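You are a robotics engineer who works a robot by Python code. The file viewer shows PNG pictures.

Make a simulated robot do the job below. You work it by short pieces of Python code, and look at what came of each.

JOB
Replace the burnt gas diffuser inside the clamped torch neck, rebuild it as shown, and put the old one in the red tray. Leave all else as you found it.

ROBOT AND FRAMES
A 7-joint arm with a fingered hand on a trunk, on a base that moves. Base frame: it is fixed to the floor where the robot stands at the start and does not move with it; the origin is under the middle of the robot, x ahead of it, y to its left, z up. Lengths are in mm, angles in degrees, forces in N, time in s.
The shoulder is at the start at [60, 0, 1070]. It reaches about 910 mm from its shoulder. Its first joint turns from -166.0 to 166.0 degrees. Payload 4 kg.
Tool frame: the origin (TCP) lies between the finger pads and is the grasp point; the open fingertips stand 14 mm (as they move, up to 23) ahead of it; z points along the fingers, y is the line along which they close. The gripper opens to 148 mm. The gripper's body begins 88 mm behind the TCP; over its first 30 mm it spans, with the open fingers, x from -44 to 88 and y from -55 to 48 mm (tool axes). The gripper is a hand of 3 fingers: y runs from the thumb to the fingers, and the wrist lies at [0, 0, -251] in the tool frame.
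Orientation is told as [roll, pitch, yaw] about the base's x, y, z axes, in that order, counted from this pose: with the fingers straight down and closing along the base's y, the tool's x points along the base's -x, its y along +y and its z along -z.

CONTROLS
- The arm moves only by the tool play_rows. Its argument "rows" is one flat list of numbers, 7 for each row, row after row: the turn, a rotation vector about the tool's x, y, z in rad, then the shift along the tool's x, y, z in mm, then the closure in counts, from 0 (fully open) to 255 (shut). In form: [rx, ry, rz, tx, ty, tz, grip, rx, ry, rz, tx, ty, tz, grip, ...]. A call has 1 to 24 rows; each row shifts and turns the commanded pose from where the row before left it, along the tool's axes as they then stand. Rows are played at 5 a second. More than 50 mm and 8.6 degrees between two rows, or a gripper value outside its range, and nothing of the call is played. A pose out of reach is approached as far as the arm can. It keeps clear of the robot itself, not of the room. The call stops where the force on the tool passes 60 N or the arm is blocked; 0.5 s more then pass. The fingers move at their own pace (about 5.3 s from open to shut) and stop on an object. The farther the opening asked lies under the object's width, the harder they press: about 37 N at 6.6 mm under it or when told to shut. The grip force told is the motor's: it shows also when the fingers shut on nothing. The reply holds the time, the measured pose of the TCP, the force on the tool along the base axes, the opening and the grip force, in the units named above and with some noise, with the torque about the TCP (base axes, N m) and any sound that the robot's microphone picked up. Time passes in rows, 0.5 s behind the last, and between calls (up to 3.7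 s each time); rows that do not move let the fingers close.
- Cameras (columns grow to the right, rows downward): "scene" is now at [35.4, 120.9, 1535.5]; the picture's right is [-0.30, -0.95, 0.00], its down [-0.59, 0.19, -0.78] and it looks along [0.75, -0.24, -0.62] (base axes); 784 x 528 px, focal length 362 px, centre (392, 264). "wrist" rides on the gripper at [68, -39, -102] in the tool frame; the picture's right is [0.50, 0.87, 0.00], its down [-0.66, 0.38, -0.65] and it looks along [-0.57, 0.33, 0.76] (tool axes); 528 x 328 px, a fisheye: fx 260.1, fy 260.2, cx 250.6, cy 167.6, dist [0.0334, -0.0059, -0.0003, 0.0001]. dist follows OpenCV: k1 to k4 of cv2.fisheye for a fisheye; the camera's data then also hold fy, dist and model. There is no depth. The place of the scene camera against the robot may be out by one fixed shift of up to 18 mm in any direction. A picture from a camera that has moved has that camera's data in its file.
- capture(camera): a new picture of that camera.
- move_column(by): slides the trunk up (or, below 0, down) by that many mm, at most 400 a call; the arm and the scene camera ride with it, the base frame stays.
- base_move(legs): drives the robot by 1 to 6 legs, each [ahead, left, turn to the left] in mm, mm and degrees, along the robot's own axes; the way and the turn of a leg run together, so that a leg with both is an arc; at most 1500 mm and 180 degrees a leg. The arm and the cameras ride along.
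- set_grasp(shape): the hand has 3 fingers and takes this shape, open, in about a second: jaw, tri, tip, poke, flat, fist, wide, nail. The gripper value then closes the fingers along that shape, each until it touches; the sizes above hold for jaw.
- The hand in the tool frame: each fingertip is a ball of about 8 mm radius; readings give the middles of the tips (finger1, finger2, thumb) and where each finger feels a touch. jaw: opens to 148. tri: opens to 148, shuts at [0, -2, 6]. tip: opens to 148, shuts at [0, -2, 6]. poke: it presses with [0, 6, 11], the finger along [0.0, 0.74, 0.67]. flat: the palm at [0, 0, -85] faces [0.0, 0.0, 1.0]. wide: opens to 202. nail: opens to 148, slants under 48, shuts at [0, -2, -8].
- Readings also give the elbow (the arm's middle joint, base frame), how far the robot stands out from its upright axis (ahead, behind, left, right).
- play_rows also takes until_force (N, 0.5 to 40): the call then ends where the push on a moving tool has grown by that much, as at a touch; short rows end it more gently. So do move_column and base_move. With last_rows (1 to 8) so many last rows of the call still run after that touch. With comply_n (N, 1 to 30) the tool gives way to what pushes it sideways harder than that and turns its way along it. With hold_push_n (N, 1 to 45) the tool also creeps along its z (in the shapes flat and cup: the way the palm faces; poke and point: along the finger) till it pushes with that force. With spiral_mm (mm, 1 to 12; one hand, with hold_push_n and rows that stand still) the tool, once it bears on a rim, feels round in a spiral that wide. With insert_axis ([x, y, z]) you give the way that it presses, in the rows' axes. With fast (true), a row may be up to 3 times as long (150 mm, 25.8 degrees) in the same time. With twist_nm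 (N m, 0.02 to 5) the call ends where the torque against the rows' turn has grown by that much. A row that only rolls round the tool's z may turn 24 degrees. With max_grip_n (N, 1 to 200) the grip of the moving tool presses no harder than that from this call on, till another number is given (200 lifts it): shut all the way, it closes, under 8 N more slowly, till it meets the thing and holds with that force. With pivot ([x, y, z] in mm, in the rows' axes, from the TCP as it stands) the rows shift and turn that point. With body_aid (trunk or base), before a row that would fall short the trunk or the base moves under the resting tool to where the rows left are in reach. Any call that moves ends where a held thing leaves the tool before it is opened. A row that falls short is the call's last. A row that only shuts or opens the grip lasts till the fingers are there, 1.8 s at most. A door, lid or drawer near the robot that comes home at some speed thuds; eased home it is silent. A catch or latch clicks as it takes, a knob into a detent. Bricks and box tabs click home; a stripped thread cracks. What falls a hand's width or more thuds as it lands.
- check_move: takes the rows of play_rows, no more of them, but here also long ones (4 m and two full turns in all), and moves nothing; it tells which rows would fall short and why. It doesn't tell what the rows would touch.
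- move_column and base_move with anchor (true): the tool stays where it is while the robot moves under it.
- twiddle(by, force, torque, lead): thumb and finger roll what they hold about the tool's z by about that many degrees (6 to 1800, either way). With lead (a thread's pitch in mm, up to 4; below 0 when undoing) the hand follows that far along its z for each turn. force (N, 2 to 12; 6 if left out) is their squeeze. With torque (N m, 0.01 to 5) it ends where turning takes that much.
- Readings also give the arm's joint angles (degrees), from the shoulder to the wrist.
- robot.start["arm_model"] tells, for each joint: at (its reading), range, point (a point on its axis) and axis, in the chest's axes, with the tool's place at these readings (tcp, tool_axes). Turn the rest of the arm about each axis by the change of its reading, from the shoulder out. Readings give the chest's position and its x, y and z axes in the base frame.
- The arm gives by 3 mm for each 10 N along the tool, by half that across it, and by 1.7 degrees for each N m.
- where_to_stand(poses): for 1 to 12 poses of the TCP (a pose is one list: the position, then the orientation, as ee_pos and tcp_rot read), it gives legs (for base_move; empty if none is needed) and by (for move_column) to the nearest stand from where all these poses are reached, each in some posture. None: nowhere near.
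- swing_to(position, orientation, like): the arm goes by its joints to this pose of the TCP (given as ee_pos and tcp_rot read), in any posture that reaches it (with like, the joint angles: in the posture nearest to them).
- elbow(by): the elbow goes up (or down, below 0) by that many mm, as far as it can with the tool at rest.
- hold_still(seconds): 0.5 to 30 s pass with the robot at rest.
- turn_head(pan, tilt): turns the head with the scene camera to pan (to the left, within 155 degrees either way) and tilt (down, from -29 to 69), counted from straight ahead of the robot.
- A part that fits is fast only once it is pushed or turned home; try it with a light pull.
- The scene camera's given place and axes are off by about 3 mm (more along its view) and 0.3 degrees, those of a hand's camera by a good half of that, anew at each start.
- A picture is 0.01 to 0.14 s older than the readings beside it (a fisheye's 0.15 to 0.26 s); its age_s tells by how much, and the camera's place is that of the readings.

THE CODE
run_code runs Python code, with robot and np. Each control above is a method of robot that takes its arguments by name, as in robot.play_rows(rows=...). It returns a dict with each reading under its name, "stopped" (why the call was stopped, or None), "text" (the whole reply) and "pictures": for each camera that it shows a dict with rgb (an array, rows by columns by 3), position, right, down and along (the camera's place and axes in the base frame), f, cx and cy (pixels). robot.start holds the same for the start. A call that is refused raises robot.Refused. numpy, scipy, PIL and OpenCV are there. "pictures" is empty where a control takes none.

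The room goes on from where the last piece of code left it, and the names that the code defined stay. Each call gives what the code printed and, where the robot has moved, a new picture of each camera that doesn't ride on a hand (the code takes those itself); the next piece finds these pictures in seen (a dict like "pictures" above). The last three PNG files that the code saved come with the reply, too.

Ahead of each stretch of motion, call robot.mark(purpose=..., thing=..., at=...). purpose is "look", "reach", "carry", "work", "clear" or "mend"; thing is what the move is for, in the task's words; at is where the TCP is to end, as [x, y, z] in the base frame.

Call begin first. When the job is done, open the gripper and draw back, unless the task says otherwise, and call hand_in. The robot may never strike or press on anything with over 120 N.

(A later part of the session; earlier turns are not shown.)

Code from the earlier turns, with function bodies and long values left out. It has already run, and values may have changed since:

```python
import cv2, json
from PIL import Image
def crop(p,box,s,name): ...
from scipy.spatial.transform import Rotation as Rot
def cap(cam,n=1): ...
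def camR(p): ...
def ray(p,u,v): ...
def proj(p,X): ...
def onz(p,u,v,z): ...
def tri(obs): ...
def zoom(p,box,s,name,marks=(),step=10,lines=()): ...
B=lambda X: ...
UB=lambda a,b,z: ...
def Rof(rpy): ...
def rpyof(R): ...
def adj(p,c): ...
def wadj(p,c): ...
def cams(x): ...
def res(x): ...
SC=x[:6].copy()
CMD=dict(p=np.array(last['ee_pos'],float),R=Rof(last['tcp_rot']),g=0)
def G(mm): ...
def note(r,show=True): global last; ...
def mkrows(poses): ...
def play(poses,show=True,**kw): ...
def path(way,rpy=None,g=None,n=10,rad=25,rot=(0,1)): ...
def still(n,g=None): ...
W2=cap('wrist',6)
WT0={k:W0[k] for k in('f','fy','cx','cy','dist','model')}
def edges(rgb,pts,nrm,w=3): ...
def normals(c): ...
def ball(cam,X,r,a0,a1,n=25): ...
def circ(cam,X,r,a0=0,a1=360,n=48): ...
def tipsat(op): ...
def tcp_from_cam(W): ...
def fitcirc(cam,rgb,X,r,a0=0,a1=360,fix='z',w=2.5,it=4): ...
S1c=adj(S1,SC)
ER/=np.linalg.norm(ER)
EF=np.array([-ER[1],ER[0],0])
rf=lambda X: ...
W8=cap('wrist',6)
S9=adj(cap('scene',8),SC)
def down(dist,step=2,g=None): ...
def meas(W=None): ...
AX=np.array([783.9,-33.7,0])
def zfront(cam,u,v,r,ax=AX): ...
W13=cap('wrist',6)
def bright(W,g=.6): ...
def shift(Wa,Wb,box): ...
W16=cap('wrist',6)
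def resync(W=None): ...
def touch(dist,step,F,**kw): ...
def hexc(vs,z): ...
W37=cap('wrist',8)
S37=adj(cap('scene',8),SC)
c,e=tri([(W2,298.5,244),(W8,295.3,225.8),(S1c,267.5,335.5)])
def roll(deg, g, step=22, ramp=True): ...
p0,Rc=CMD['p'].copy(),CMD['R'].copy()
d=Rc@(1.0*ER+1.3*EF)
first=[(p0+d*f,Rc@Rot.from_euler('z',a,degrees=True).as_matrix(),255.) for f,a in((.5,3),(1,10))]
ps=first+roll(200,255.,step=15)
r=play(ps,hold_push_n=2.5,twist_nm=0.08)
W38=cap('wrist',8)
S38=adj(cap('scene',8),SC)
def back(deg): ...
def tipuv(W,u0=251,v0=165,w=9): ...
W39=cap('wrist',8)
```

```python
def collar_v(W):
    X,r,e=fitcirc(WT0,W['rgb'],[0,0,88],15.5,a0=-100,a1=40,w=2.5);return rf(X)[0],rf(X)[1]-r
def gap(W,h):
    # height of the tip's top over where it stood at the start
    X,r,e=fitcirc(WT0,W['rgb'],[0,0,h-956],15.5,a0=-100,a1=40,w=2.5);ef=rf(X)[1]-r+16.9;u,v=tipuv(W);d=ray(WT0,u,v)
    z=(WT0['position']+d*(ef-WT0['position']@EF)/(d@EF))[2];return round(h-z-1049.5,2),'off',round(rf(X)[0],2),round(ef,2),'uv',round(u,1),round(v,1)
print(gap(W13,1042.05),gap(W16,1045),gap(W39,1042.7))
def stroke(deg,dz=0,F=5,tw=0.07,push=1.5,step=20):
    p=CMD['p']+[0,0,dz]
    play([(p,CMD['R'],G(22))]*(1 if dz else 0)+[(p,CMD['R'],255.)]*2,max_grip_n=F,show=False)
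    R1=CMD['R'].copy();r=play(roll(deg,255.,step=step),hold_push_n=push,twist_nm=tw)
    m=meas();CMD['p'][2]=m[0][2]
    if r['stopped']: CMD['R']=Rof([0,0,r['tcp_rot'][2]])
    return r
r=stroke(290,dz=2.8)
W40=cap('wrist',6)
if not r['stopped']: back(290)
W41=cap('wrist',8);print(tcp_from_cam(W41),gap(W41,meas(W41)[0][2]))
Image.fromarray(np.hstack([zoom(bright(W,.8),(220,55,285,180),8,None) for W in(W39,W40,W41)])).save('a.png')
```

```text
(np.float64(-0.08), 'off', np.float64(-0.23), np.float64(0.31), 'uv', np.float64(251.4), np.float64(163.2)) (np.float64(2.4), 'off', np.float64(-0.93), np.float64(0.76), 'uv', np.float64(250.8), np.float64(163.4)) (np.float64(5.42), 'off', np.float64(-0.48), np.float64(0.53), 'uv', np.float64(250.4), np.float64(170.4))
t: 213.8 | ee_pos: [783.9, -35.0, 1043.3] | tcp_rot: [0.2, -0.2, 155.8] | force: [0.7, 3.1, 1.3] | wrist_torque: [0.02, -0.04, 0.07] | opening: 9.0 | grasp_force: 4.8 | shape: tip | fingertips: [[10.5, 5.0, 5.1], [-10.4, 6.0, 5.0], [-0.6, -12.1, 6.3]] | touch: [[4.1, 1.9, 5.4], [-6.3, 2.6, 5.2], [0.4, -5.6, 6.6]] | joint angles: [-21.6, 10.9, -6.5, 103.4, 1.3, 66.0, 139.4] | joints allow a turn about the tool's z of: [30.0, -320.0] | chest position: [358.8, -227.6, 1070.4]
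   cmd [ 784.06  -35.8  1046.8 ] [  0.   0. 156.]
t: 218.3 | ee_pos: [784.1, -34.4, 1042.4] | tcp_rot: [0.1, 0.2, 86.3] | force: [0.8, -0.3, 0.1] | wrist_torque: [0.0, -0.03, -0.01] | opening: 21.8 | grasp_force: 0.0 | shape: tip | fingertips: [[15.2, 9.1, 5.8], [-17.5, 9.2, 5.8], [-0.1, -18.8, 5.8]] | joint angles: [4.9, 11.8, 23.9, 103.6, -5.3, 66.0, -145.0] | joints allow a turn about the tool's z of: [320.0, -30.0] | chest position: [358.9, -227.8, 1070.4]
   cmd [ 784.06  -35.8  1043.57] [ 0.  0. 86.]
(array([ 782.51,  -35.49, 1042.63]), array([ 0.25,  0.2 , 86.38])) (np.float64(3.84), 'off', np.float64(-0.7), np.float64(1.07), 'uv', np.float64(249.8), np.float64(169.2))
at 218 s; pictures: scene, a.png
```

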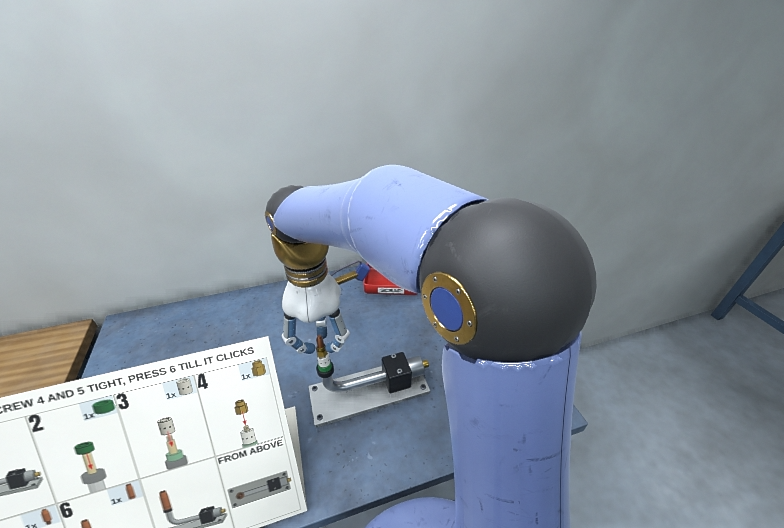

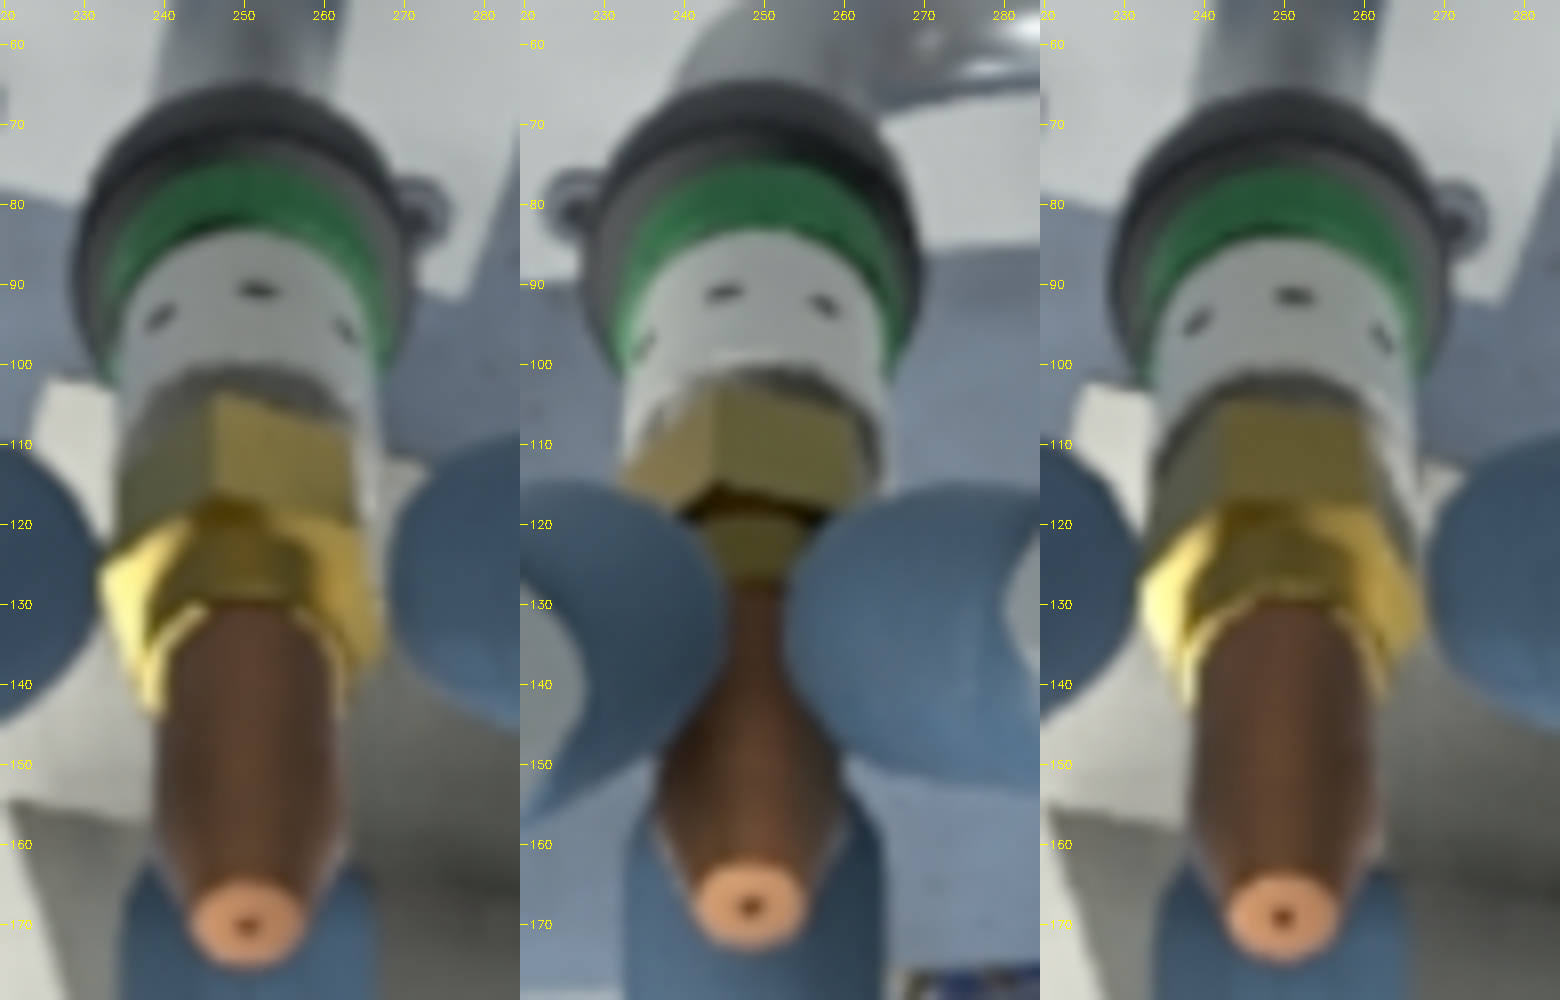

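```python
def stroke(deg,d=(0,0,0),F=5,tw=0.07,push=1.5,step=20):
    p=CMD['p']+d
    play([(p,CMD['R'],255.)]*2,max_grip_n=F,show=False)
    kw=dict(twist_nm=tw) if tw else {}
    if push: kw['hold_push_n']=push
    r=play(roll(deg,255.,step=step),**kw)
    if push: CMD['p'][2]=meas()[0][2]
    if r['stopped']: CMD['R']=Rof([0,0,r['tcp_rot'][2]])
    return r
ims=[W41]
for i in range(2):
    r=stroke(290,d=(0.2,0.8,1.5) if i==0 else (0,0,1.5))
    Wa=cap('wrist',6)
    if r['stopped']: ims.append(Wa);break
    back(290)
    Wb=cap('wrist',8);print(gap(Wb,meas(Wb)[0][2]));ims.append(Wb)
Image.fromarray(np.hstack([zoom(bright(W,.8),(220,55,285,180),8,None) for W in ims])).save('a.png')
```

```text
t: 223.5 | ee_pos: [782.8, -32.8, 1042.5] | tcp_rot: [-0.3, -0.1, 156.0] | force: [0.9, 3.2, 1.2] | wrist_torque: [0.06, -0.01, 0.04] | opening: 6.5 | grasp_force: 4.9 | shape: tip | fingertips: [[10.1, 6.0, 4.9], [-11.2, 5.6, 5.6], [0.4, -10.6, 7.4]] | touch: [[4.8, 4.3, 4.1], [-5.9, 4.0, 5.0], [0.1, -5.4, 7.0]] | joint angles: [-21.7, 10.8, -6.6, 103.7, 1.7, 65.4, 139.2] | joints allow a turn about the tool's z of: [30.0, -320.0] | chest position: [358.8, -227.6, 1070.3]
   cmd [ 784.26  -35.   1045.07] [  0.   0. 156.]
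t: 227.9 | ee_pos: [782.2, -33.8, 1043.6] | tcp_rot: [-0.1, 0.3, 86.0] | force: [0.5, 0.5, -0.3] | wrist_torque: [-0.01, 0.02, 0.02] | opening: 23.2 | grasp_force: 0.1 | shape: tip | fingertips: [[16.8, 9.4, 5.9], [-15.5, 10.1, 5.1], [0.4, -19.0, 6.1]] | joint angles: [4.6, 11.7, 23.7, 103.8, -5.3, 65.6, -144.6] | joints allow a turn about the tool's z of: [320.0, -30.0] | chest position: [358.8, -227.8, 1070.4]
   cmd [ 784.26  -35.   1042.33] [ 0.  0. 86.]
(np.float64(3.31), 'off', np.float64(-0.23), np.float64(0.9), 'uv', np.float64(250.2), np.float64(167.8))
t: 232.5 | ee_pos: [784.6, -34.6, 1040.8] | tcp_rot: [0.0, -0.1, 155.8] | force: [-0.1, 0.5, 2.2] | wrist_torque: [0.0, 0.04, -0.01] | opening: 9.8 | grasp_force: 4.8 | shape: tip | fingertips: [[10.6, 6.0, 5.0], [-10.9, 6.2, 4.9], [0.2, -10.6, 6.2]] | touch: [[5.2, 2.3, 4.8], [-5.9, 3.2, 5.4], [-1.3, -5.8, 6.1]] | joint angles: [-22.1, 10.9, -7.0, 103.9, 1.5, 65.3, 139.4] | joints allow a turn about the tool's z of: [30.0, -320.0] | chest position: [358.7, -227.9, 1070.4]
   cmd [ 784.26  -35.   1043.83] [  0.   0. 156.]
t: 236.8 | ee_pos: [784.2, -35.0, 1040.7] | tcp_rot: [0.2, 0.2, 86.3] | force: [-0.3, 0.3, -0.4] | wrist_torque: [-0.03, -0.02, 0.02] | opening: 23.1 | grasp_force: 0.0 | shape: tip | fingertips: [[16.1, 9.8, 5.1], [-16.1, 10.0, 5.2], [-0.1, -18.6, 5.9]] | joint angles: [4.7, 11.8, 23.7, 103.7, -5.2, 65.8, -145.0] | joints allow a turn about the tool's z of: [320.0, -30.0] | chest position: [358.8, -227.8, 1070.4]
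   cmd [ 784.26  -35.   1041.18] [ 0.  0. 86.]
(np.float64(1.92), 'off', np.float64(-0.96), np.float64(0.25), 'uv', np.float64(249.6), np.float64(167.8))
at 237 s; pictures: scene, a.png
```

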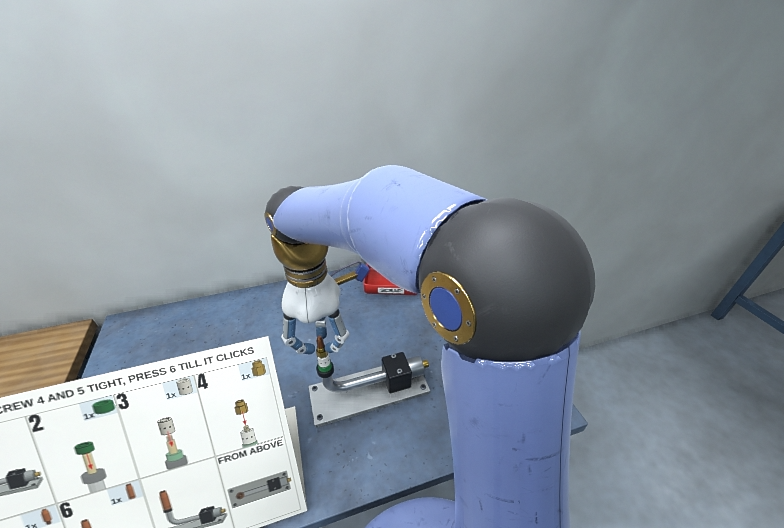

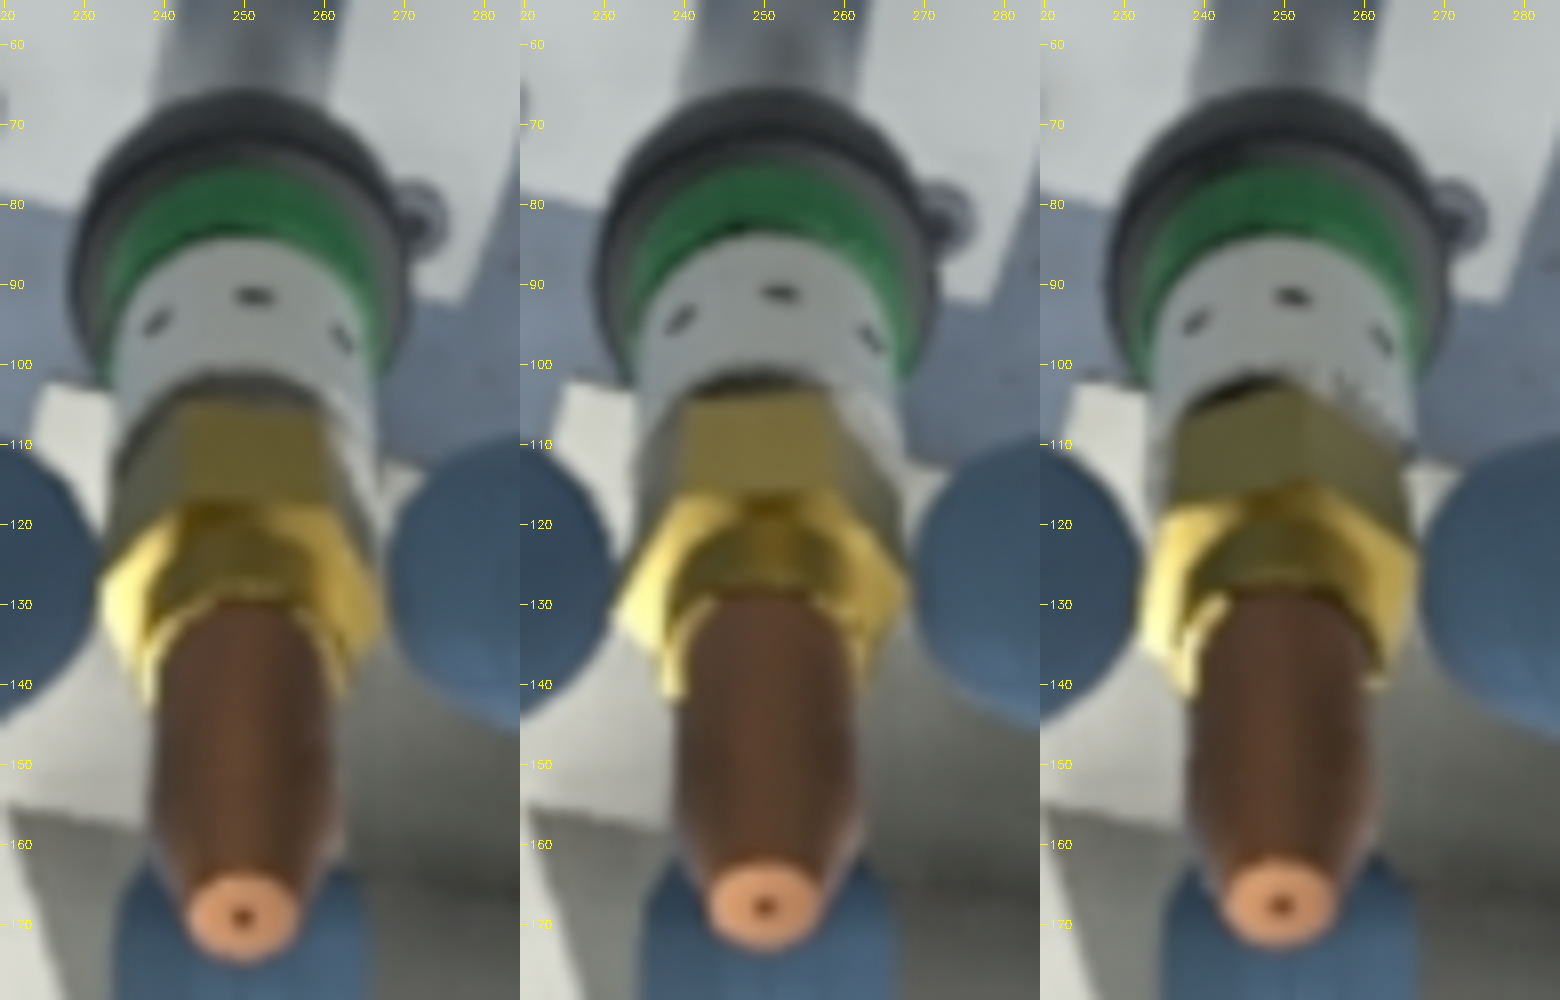

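```python
ims=[]
r=stroke(290,d=(0,0,1.8))
Wa=cap('wrist',6)
if not r['stopped']:
    back(290)
    Wb=cap('wrist',8);print(gap(Wb,meas(Wb)[0][2]));ims.append(Wb)
    r=stroke(290,d=(0,0,1.5),F=6,tw=0.05,step=13)
    Wa=cap('wrist',8);print(gap(Wa,meas(Wa)[0][2]))
ims.append(Wa)
Image.fromarray(np.hstack([zoom(bright(W,.8),(220,55,285,180),8,None) for W in ims])).save('a.png')
```

```text
t: 241.3 | ee_pos: [784.2, -34.6, 1040.6] | tcp_rot: [0.2, -0.1, 156.1] | force: [-0.1, 1.6, 0.8] | wrist_torque: [0.02, -0.01, 0.04] | opening: 9.1 | grasp_force: 5.2 | shape: tip | fingertips: [[9.5, 6.1, 5.0], [-11.1, 6.0, 4.9], [0.4, -11.4, 6.0]] | touch: [[5.1, 2.6, 4.9], [-5.5, 2.7, 5.1], [0.2, -5.8, 6.0]] | joint angles: [-22.2, 11.1, -6.9, 103.7, 1.4, 65.5, 139.3] | joints allow a turn about the tool's z of: [30.0, -320.0] | chest position: [358.9, -227.7, 1070.4]
   cmd [ 784.26  -35.   1042.98] [  0.   0. 156.]
t: 245.5 | ee_pos: [782.5, -35.4, 1040.5] | tcp_rot: [0.1, 0.2, 86.4] | force: [-0.1, -1.0, 0.0] | wrist_torque: [-0.01, -0.06, -0.01] | opening: 20.6 | grasp_force: 0.1 | shape: tip | fingertips: [[16.9, 10.3, 6.0], [-16.0, 9.3, 6.0], [0.5, -18.7, 5.7]] | joint angles: [4.8, 12.0, 23.9, 103.8, -5.3, 65.6, -145.0] | joints allow a turn about the tool's z of: [320.0, -30.0] | chest position: [358.9, -227.8, 1070.4]
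   cmd [ 784.26  -35.   1041.25] [ 0.  0. 86.]
(np.float64(1.34), 'off', np.float64(-0.43), np.float64(0.38), 'uv', np.float64(250.6), np.float64(167.6))
STOPPED stopped in row 23: the torque grew by the amount asked; the commanded pose is now the measured one
t: 252.4 | ee_pos: [783.3, -35.2, 1039.4] | tcp_rot: [0.1, 0.0, 179.0] | force: [-1.2, 0.1, 0.2] | wrist_torque: [-0.01, 0.02, 0.04] | opening: 6.4 | grasp_force: 6.0 | shape: tip | fingertips: [[10.0, 5.9, 4.9], [-8.8, 6.5, 5.6], [-0.3, -12.6, 5.7]] | touch: [[4.9, 2.8, 6.2], [-4.9, 2.4, 6.0], [1.2, -5.7, 6.7]] | joint angles: [-20.2, 10.9, -4.7, 104.2, 0.9, 64.9, 116.8] | joints allow a turn about the tool's z of: [60.0, -300.0] | chest position: [358.7, -227.9, 1070.3] | stopped in row 23: the torque grew by the amount asked; the commanded pose is now the measured one
   cmd [ 784.26  -35.   1042.75] [  0.   0. 156.]
(np.float64(1.08), 'off', np.float64(-0.95), np.float64(-0.48), 'uv', np.float64(249.6), np.float64(167.4))
at 252 s; pictures: scene, a.png
```

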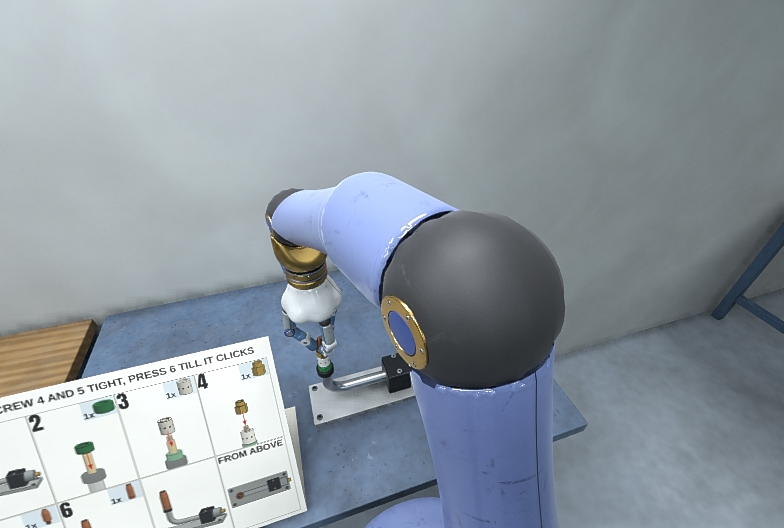

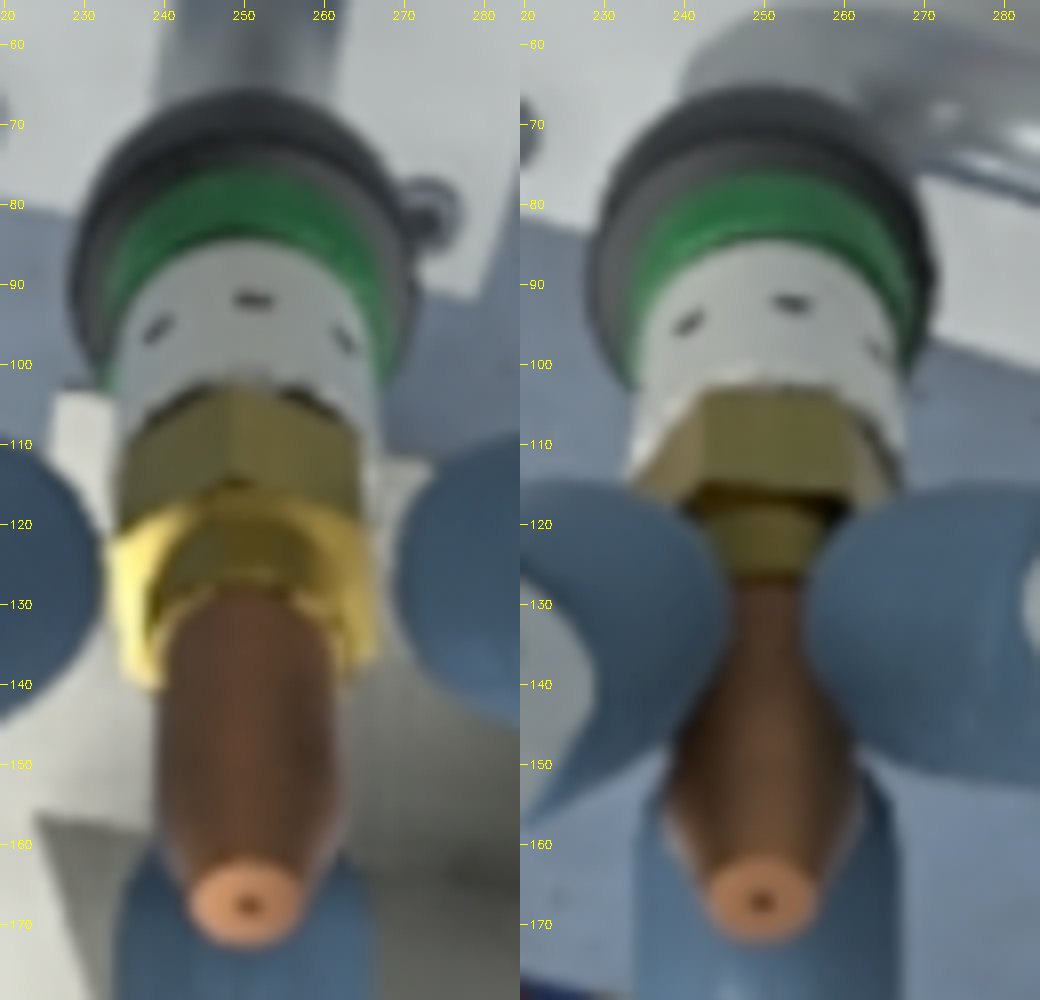

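```python
W42=Wa;resync(W42)
play(still(2,255.),max_grip_n=10,show=False)
r=play(roll(40,255.,step=4),twist_nm=0.10)
W43=cap('wrist',8);print(gap(W43,meas(W43)[0][2]),tcp_from_cam(W43))
if r['stopped']: resync(W43)
Image.fromarray(np.hstack([zoom(bright(W,.8),(220,55,285,180),8,None) for W in (W13,W42,W43)])).save('a.png')
S43=adj(cap('scene',8),SC);Image.fromarray(np.hstack([zoom(S,(300,322,345,385),14,None,step=5) for S in(S9,S43)])).save('b.png')
```

```text
t: 256.0 | ee_pos: [781.9, -32.4, 1038.4] | tcp_rot: [-0.1, -0.2, 139.0] | force: [-0.5, 6.0, 2.7] | wrist_torque: [0.04, 0.02, 0.09] | opening: 5.4 | grasp_force: 10.1 | shape: tip | fingertips: [[12.0, 3.9, 6.0], [-9.9, 3.4, 5.7], [0.0, -10.7, 5.7]] | touch: [[7.7, 3.0, 6.1], [-5.4, 1.9, 6.6], [1.0, -3.1, 5.4]] | joint angles: [-23.8, 11.1, -8.8, 104.1, 2.2, 64.9, 155.8] | joints allow a turn about the tool's z of: [20.0, -340.0] | chest position: [360.0, -227.2, 1069.9]
   cmd [ 782.74  -35.03 1039.32] [  0.13   0.05 139.03]
(np.float64(0.67), 'off', np.float64(1.94), np.float64(-0.84), 'uv', np.float64(254.6), np.float64(167.2)) (array([ 783.05,  -32.41, 1038.71]), array([ -0.16,  -0.27, 139.1 ]))
at 256 s; pictures: scene, a.png, b.png
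```

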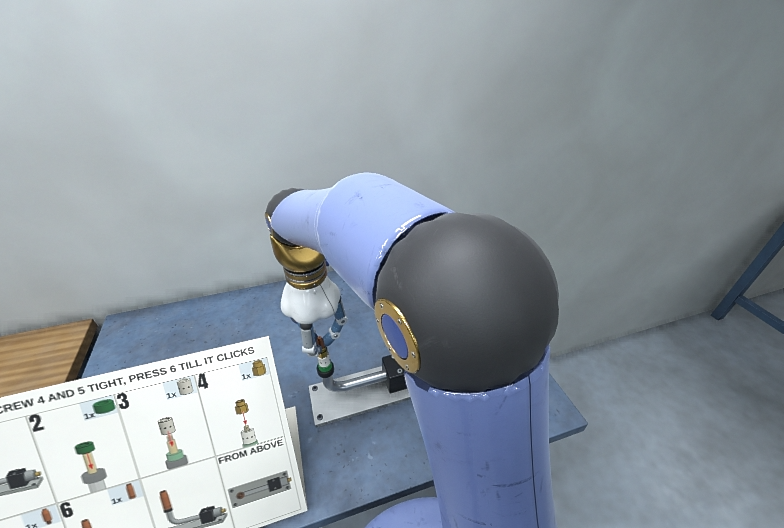

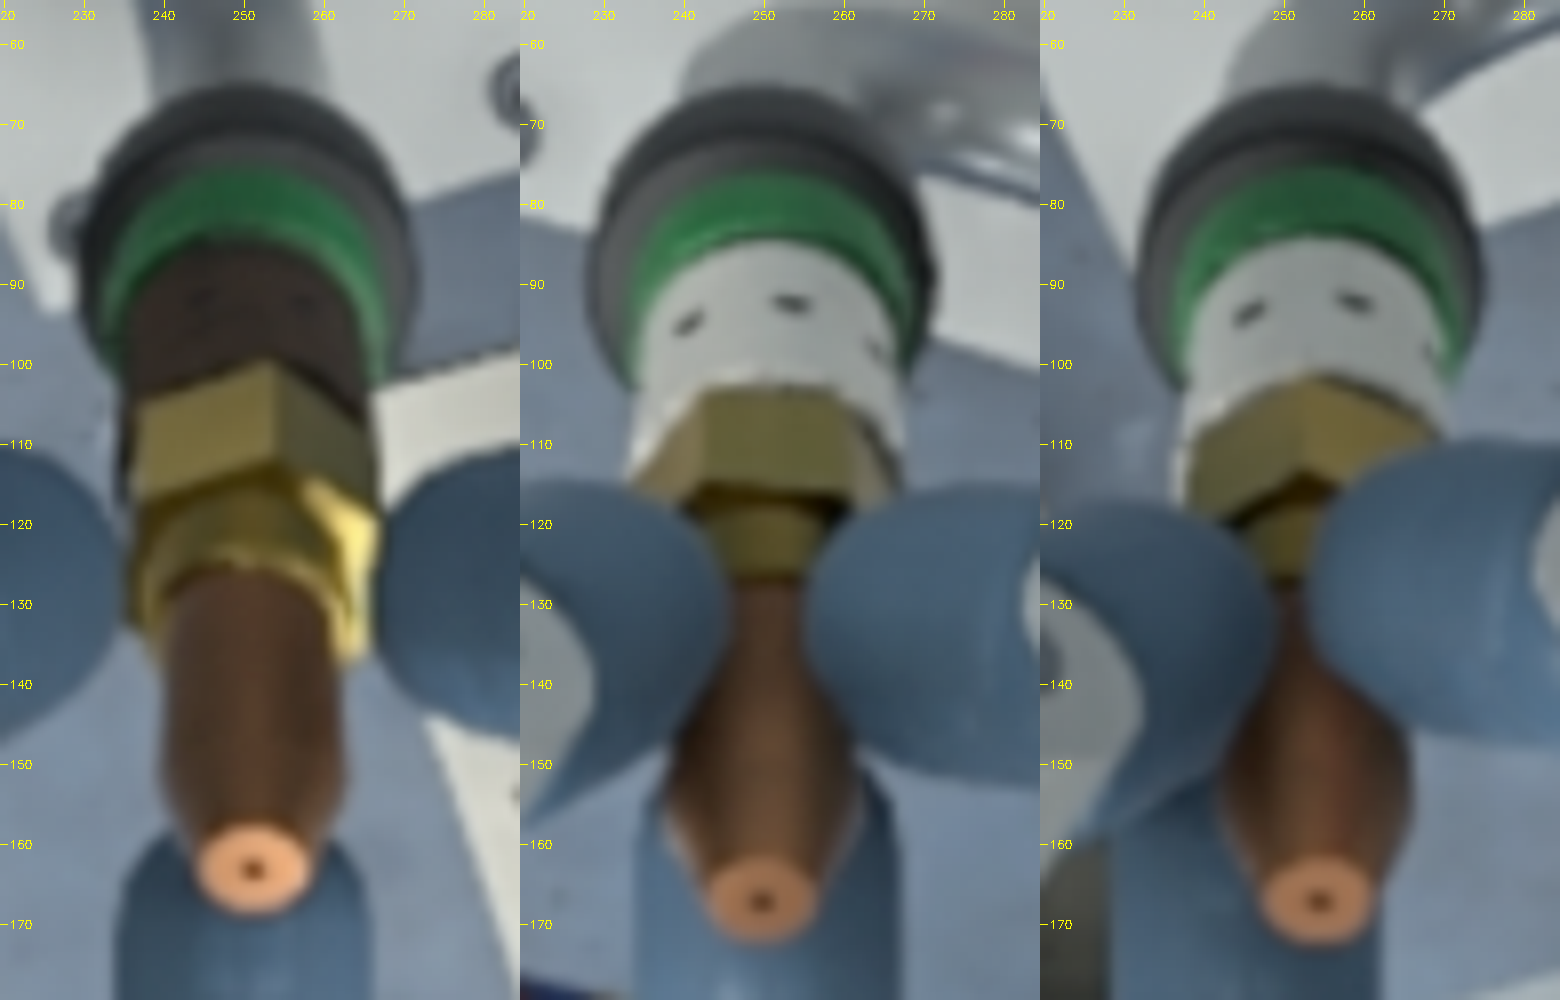

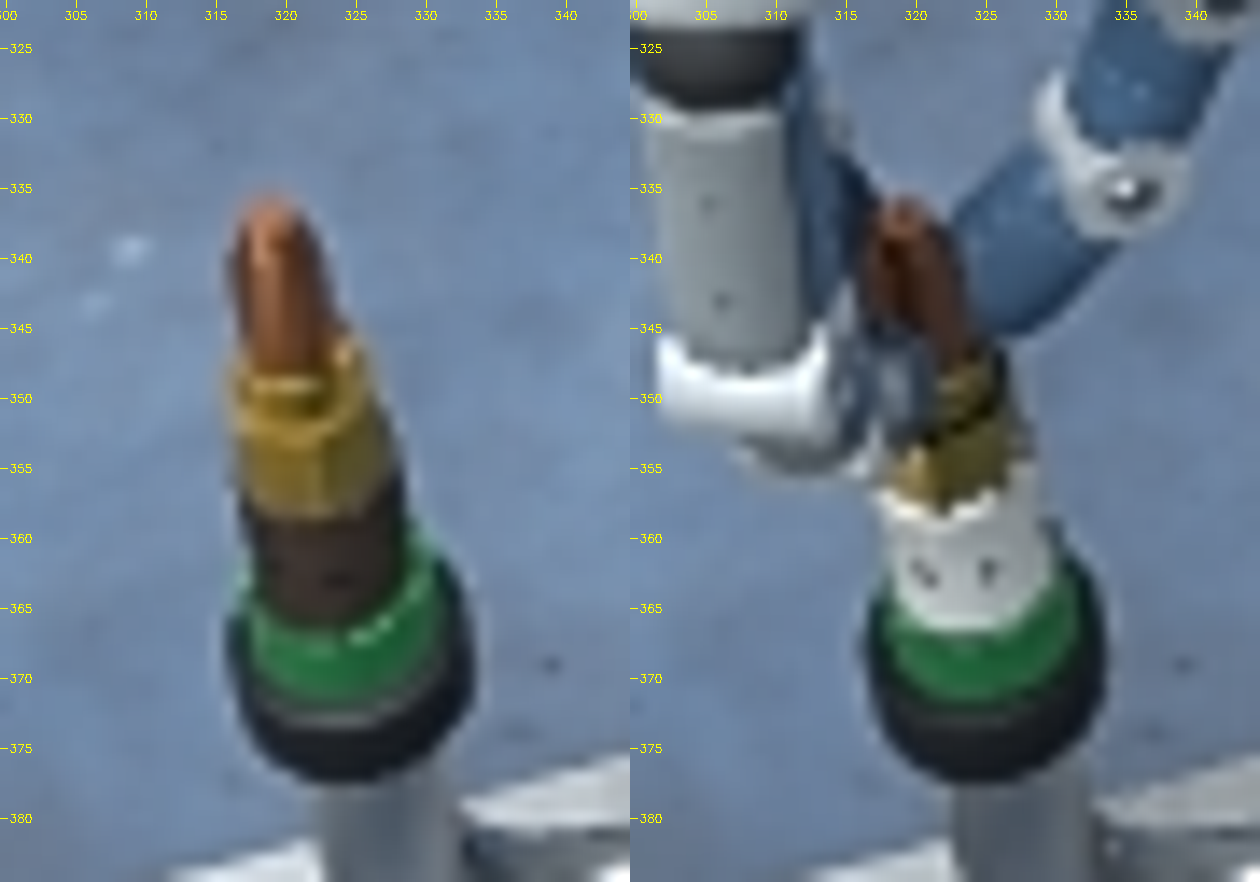

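```python
robot.mark(purpose='reach',thing='tip holder (part 4)',at=[784,-34,1018])
p0,Rc=CMD['p'].copy(),CMD['R'].copy()
a=np.cumsum([0,10,23,23,23,23,23,23,23,23,23,20,13])
ps=[(p0,Rc@Rot.from_euler('z',-x,degrees=True).as_matrix(),G(31)) for x in a]
CMD['R']=ps[-1][1];CMD['g']=G(31)
ps+=path([[784.2,-34.6,1018]],[0,0,54],n=4);CMD['R']=Rc
print(np.degrees(np.reshape(mkrows(ps),(-1,7))[-5:,:3]))
play(ps)
W44=cap('wrist',8);print(tcp_from_cam(W44));h=meas(W44)[0][2]
X,r,e=fitcirc(WT0,W44['rgb'],[0,0,h-956],15.5,a0=-100,a1=40,w=2.5);print('axis off',rf(X)[0],rf(X)[1]-r+16.6)
zoom(bright(W44,.8),(200,65,300,215),8,'a.png')
```

```text
[[  0.    -0.   -13.  ]
 [ -0.01  -0.02  -4.16]
 [ -0.02  -0.04  -8.32]
 [ -0.02  -0.04  -8.32]
 [ -0.01  -0.02  -4.16]]
t: 261.7 | ee_pos: [784.5, -34.8, 1017.0] | tcp_rot: [0.2, 0.2, 54.0] | force: [-0.8, 0.0, 0.3] | wrist_torque: [0.0, -0.02, 0.01] | opening: 29.6 | grasp_force: 0.1 | shape: tip | fingertips: [[20.6, 11.4, 6.4], [-19.5, 10.5, 6.0], [-0.2, -22.5, 6.0]] | joint angles: [1.6, 13.2, 20.3, 106.1, -5.2, 61.8, -112.8] | joints allow a turn about the tool's z of: [290.0, -60.0] | chest position: [359.1, -228.6, 1070.2]
   cmd [ 784.2  -34.6 1018. ] [ 0.  0. 54.]
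(array([ 783.62,  -33.61, 1017.21]), array([ 0.06,  0.12, 54.12]))
axis off 0.5601276540263357 -0.5268680629762166
at 262 s; pictures: scene, a.png
```

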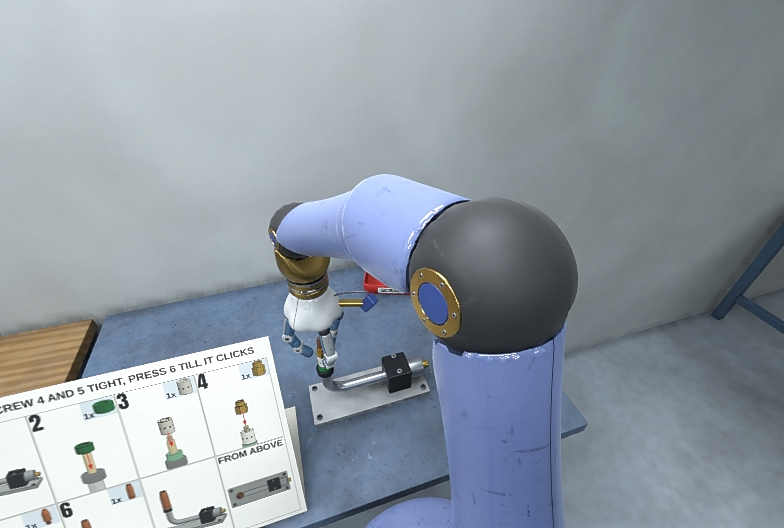

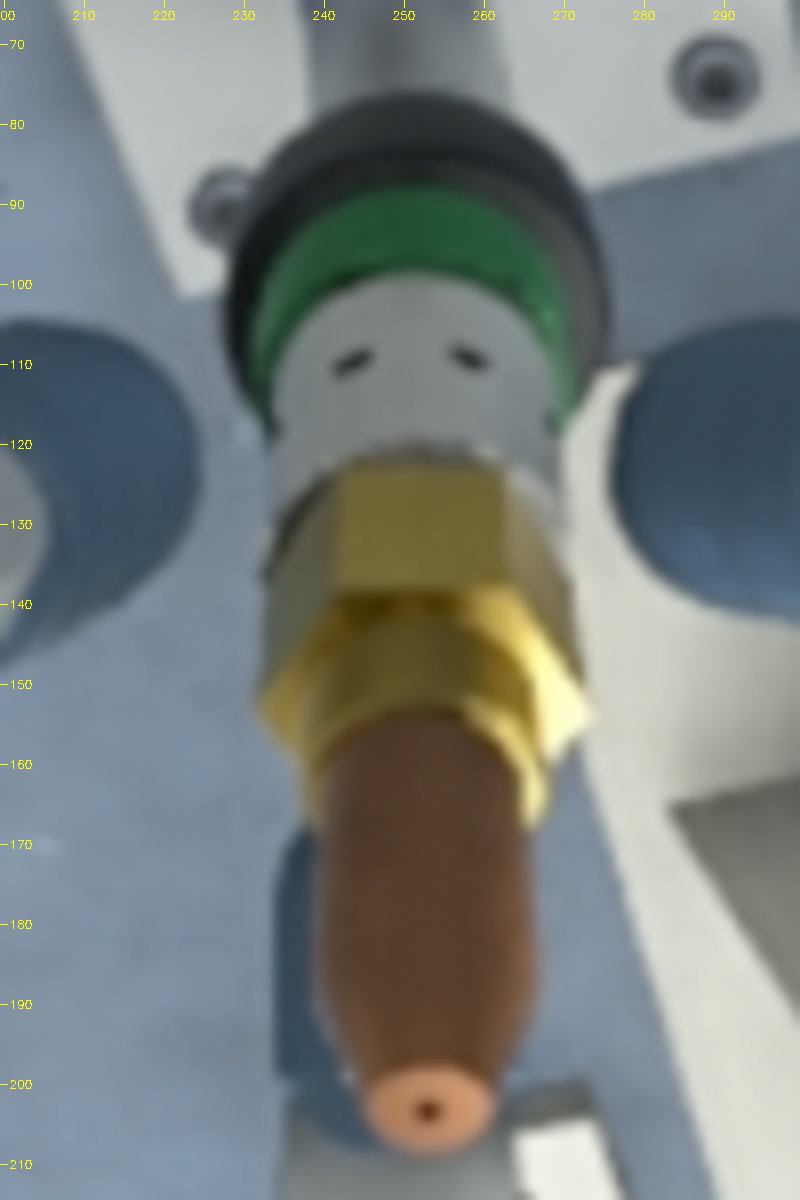

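```python
robot.mark(purpose='work',thing='tip holder (part 4)',at=[784,-34,1018])
play(still(2,255.),max_grip_n=14)
W45=cap('wrist',6)
r=play(roll(33,255.,step=3),twist_nm=0.2)
W46=cap('wrist',8);print(tcp_from_cam(W46))
if r['stopped']: resync(W46)
Image.fromarray(np.hstack([zoom(bright(W,.8),(220,70,285,215),8,None) for W in (W44,W45,W46)])).save('a.png')
```

```text
t: 263.1 | ee_pos: [784.5, -34.1, 1017.4] | tcp_rot: [0.1, 0.1, 53.9] | force: [-0.9, -0.1, 0.5] | mean force: [-0.33, -0.02, 0.34] | wrist_torque: [-0.01, 0.04, 0.0] | opening: 13.1 | grasp_force: 9.7 | shape: tip | fingertips: [[13.0, 8.1, 6.1], [-12.4, 6.8, 5.4], [-0.3, -14.0, 5.1]] | touch: [[9.2, 5.2, 6.9], [-6.5, 4.2, 6.0], [0.0, -7.8, 6.1]] | joint angles: [1.5, 13.3, 20.2, 106.1, -5.2, 61.8, -112.7] | joints allow a turn about the tool's z of: [290.0, -60.0] | chest position: [359.2, -228.5, 1070.1]
   cmd [ 784.2  -34.6 1018. ] [ 0.  0. 54.]
STOPPED stopped in row 9: the torque grew by the amount asked; the commanded pose is now the measured one
t: 266.3 | ee_pos: [784.6, -34.3, 1016.2] | tcp_rot: [0.3, 0.2, 31.8] | force: [-0.8, 0.4, -0.3] | wrist_torque: [0.0, 0.04, 0.2] | opening: 13.1 | grasp_force: 14.0 | shape: tip | fingertips: [[14.3, 6.5, 5.8], [-10.9, 8.0, 5.9], [-0.3, -12.9, 4.5]] | touch: [[8.9, 5.1, 6.1], [-6.8, 4.8, 6.5], [1.0, -8.1, 5.4]] | joint angles: [-0.7, 13.1, 17.4, 106.1, -4.2, 61.6, -91.5] | joints allow a turn about the tool's z of: [270.0, -130.0] | chest position: [359.2, -228.5, 1070.2] | stopped in row 9: the torque grew by the amount asked; the commanded pose is now the measured one
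   cmd [ 784.2  -34.6 1018. ] [ 0.  0. 21.]
(array([ 784.87,  -34.02, 1017.36]), array([ 0.23,  0.17, 31.72]))
at 266 s; pictures: scene, a.png
```

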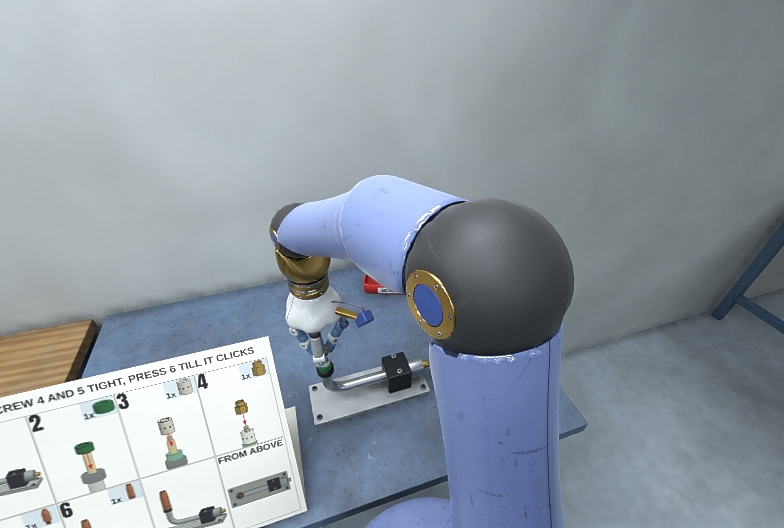

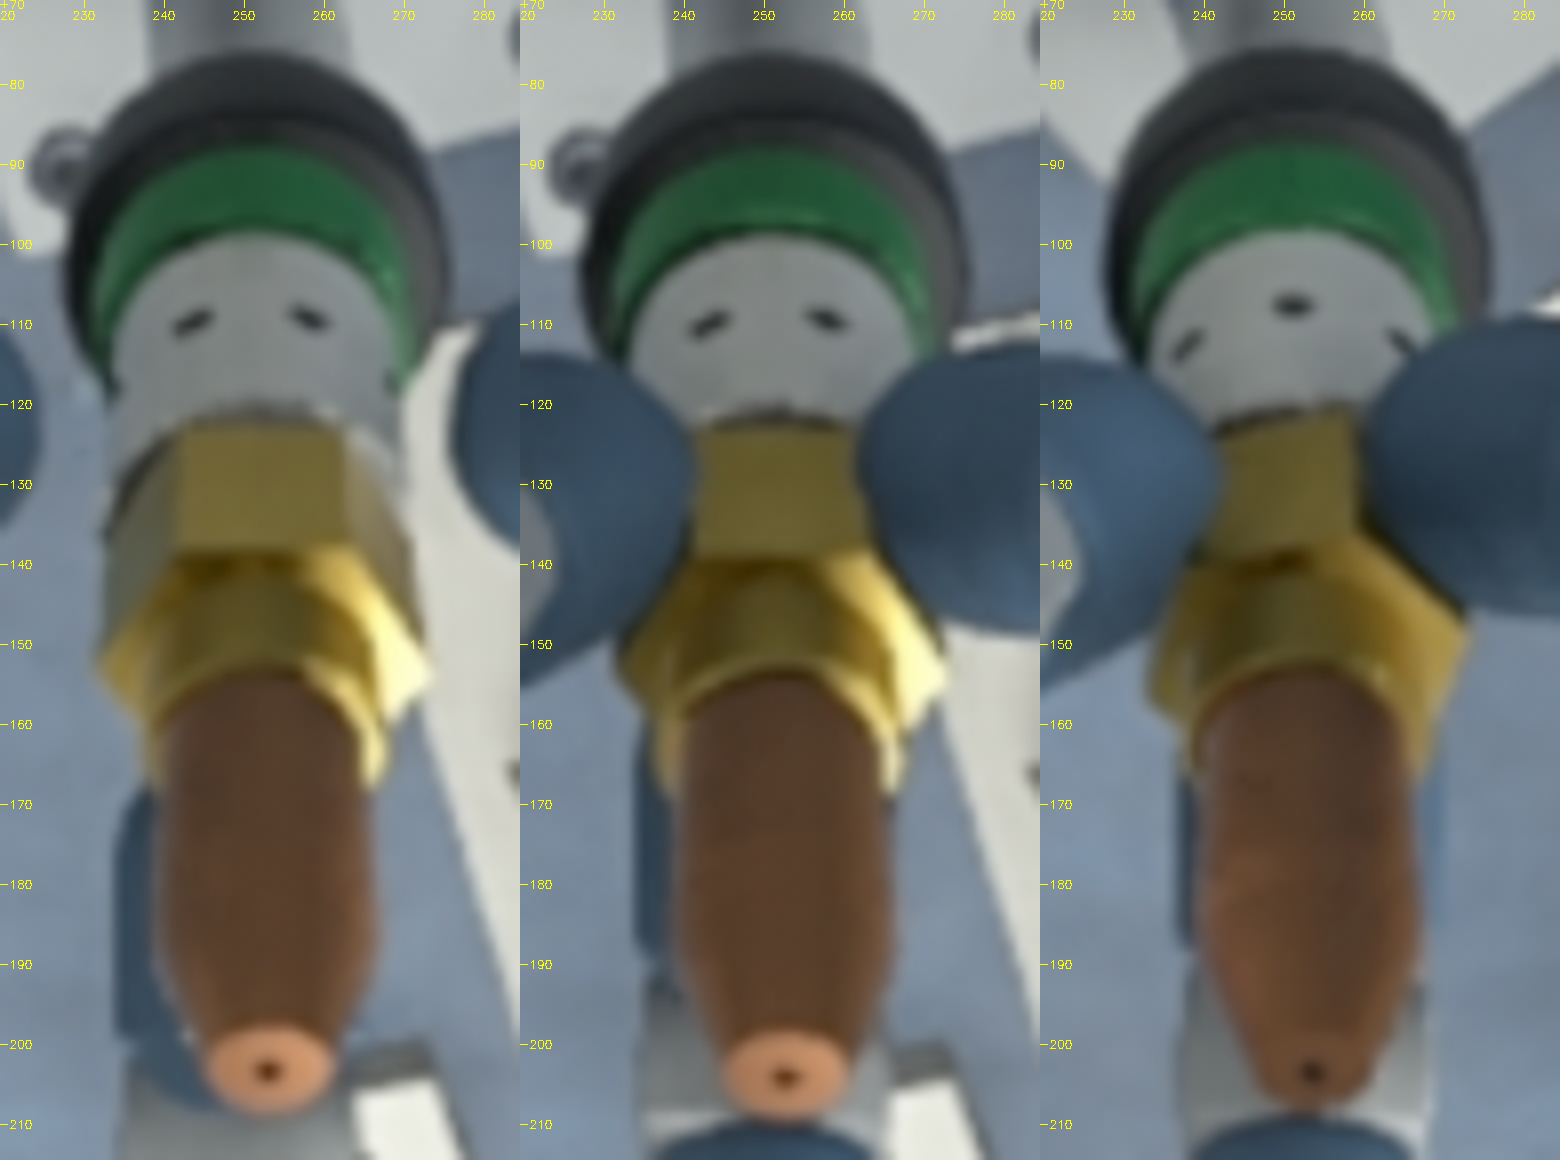

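```python
robot.mark(purpose='clear',thing='tip holder (part 4)',at=[784,-34,1042])
play(still(2,G(27)))
W47=cap('wrist',8);print(tcp_from_cam(W47))
Image.fromarray(np.hstack([zoom(bright(W,.8),(220,70,285,215),8,None) for W in (W44,W46,W47)])).save('a.png')
```

```text
t: 267.6 | ee_pos: [784.7, -34.5, 1016.1] | tcp_rot: [0.2, 0.1, 31.4] | force: [-0.8, -0.2, 0.2] | mean force: [-0.16, 0.15, 0.44] | wrist_torque: [-0.03, -0.01, -0.02] | opening: 28.1 | grasp_force: 0.1 | shape: tip | fingertips: [[19.0, 9.9, 5.5], [-18.9, 10.9, 6.6], [0.4, -21.8, 4.8]] | joint angles: [-0.7, 13.1, 17.4, 106.1, -4.2, 61.5, -91.1] | joints allow a turn about the tool's z of: [270.0, -130.0] | chest position: [359.2, -228.6, 1070.2]
   cmd [ 784.74  -34.16 1016.78] [ 0.27  0.18 31.76]
(array([ 784.08,  -33.8 , 1017.05]), array([ 0.22,  0.08, 31.5 ]))
at 268 s; pictures: scene, a.png
```

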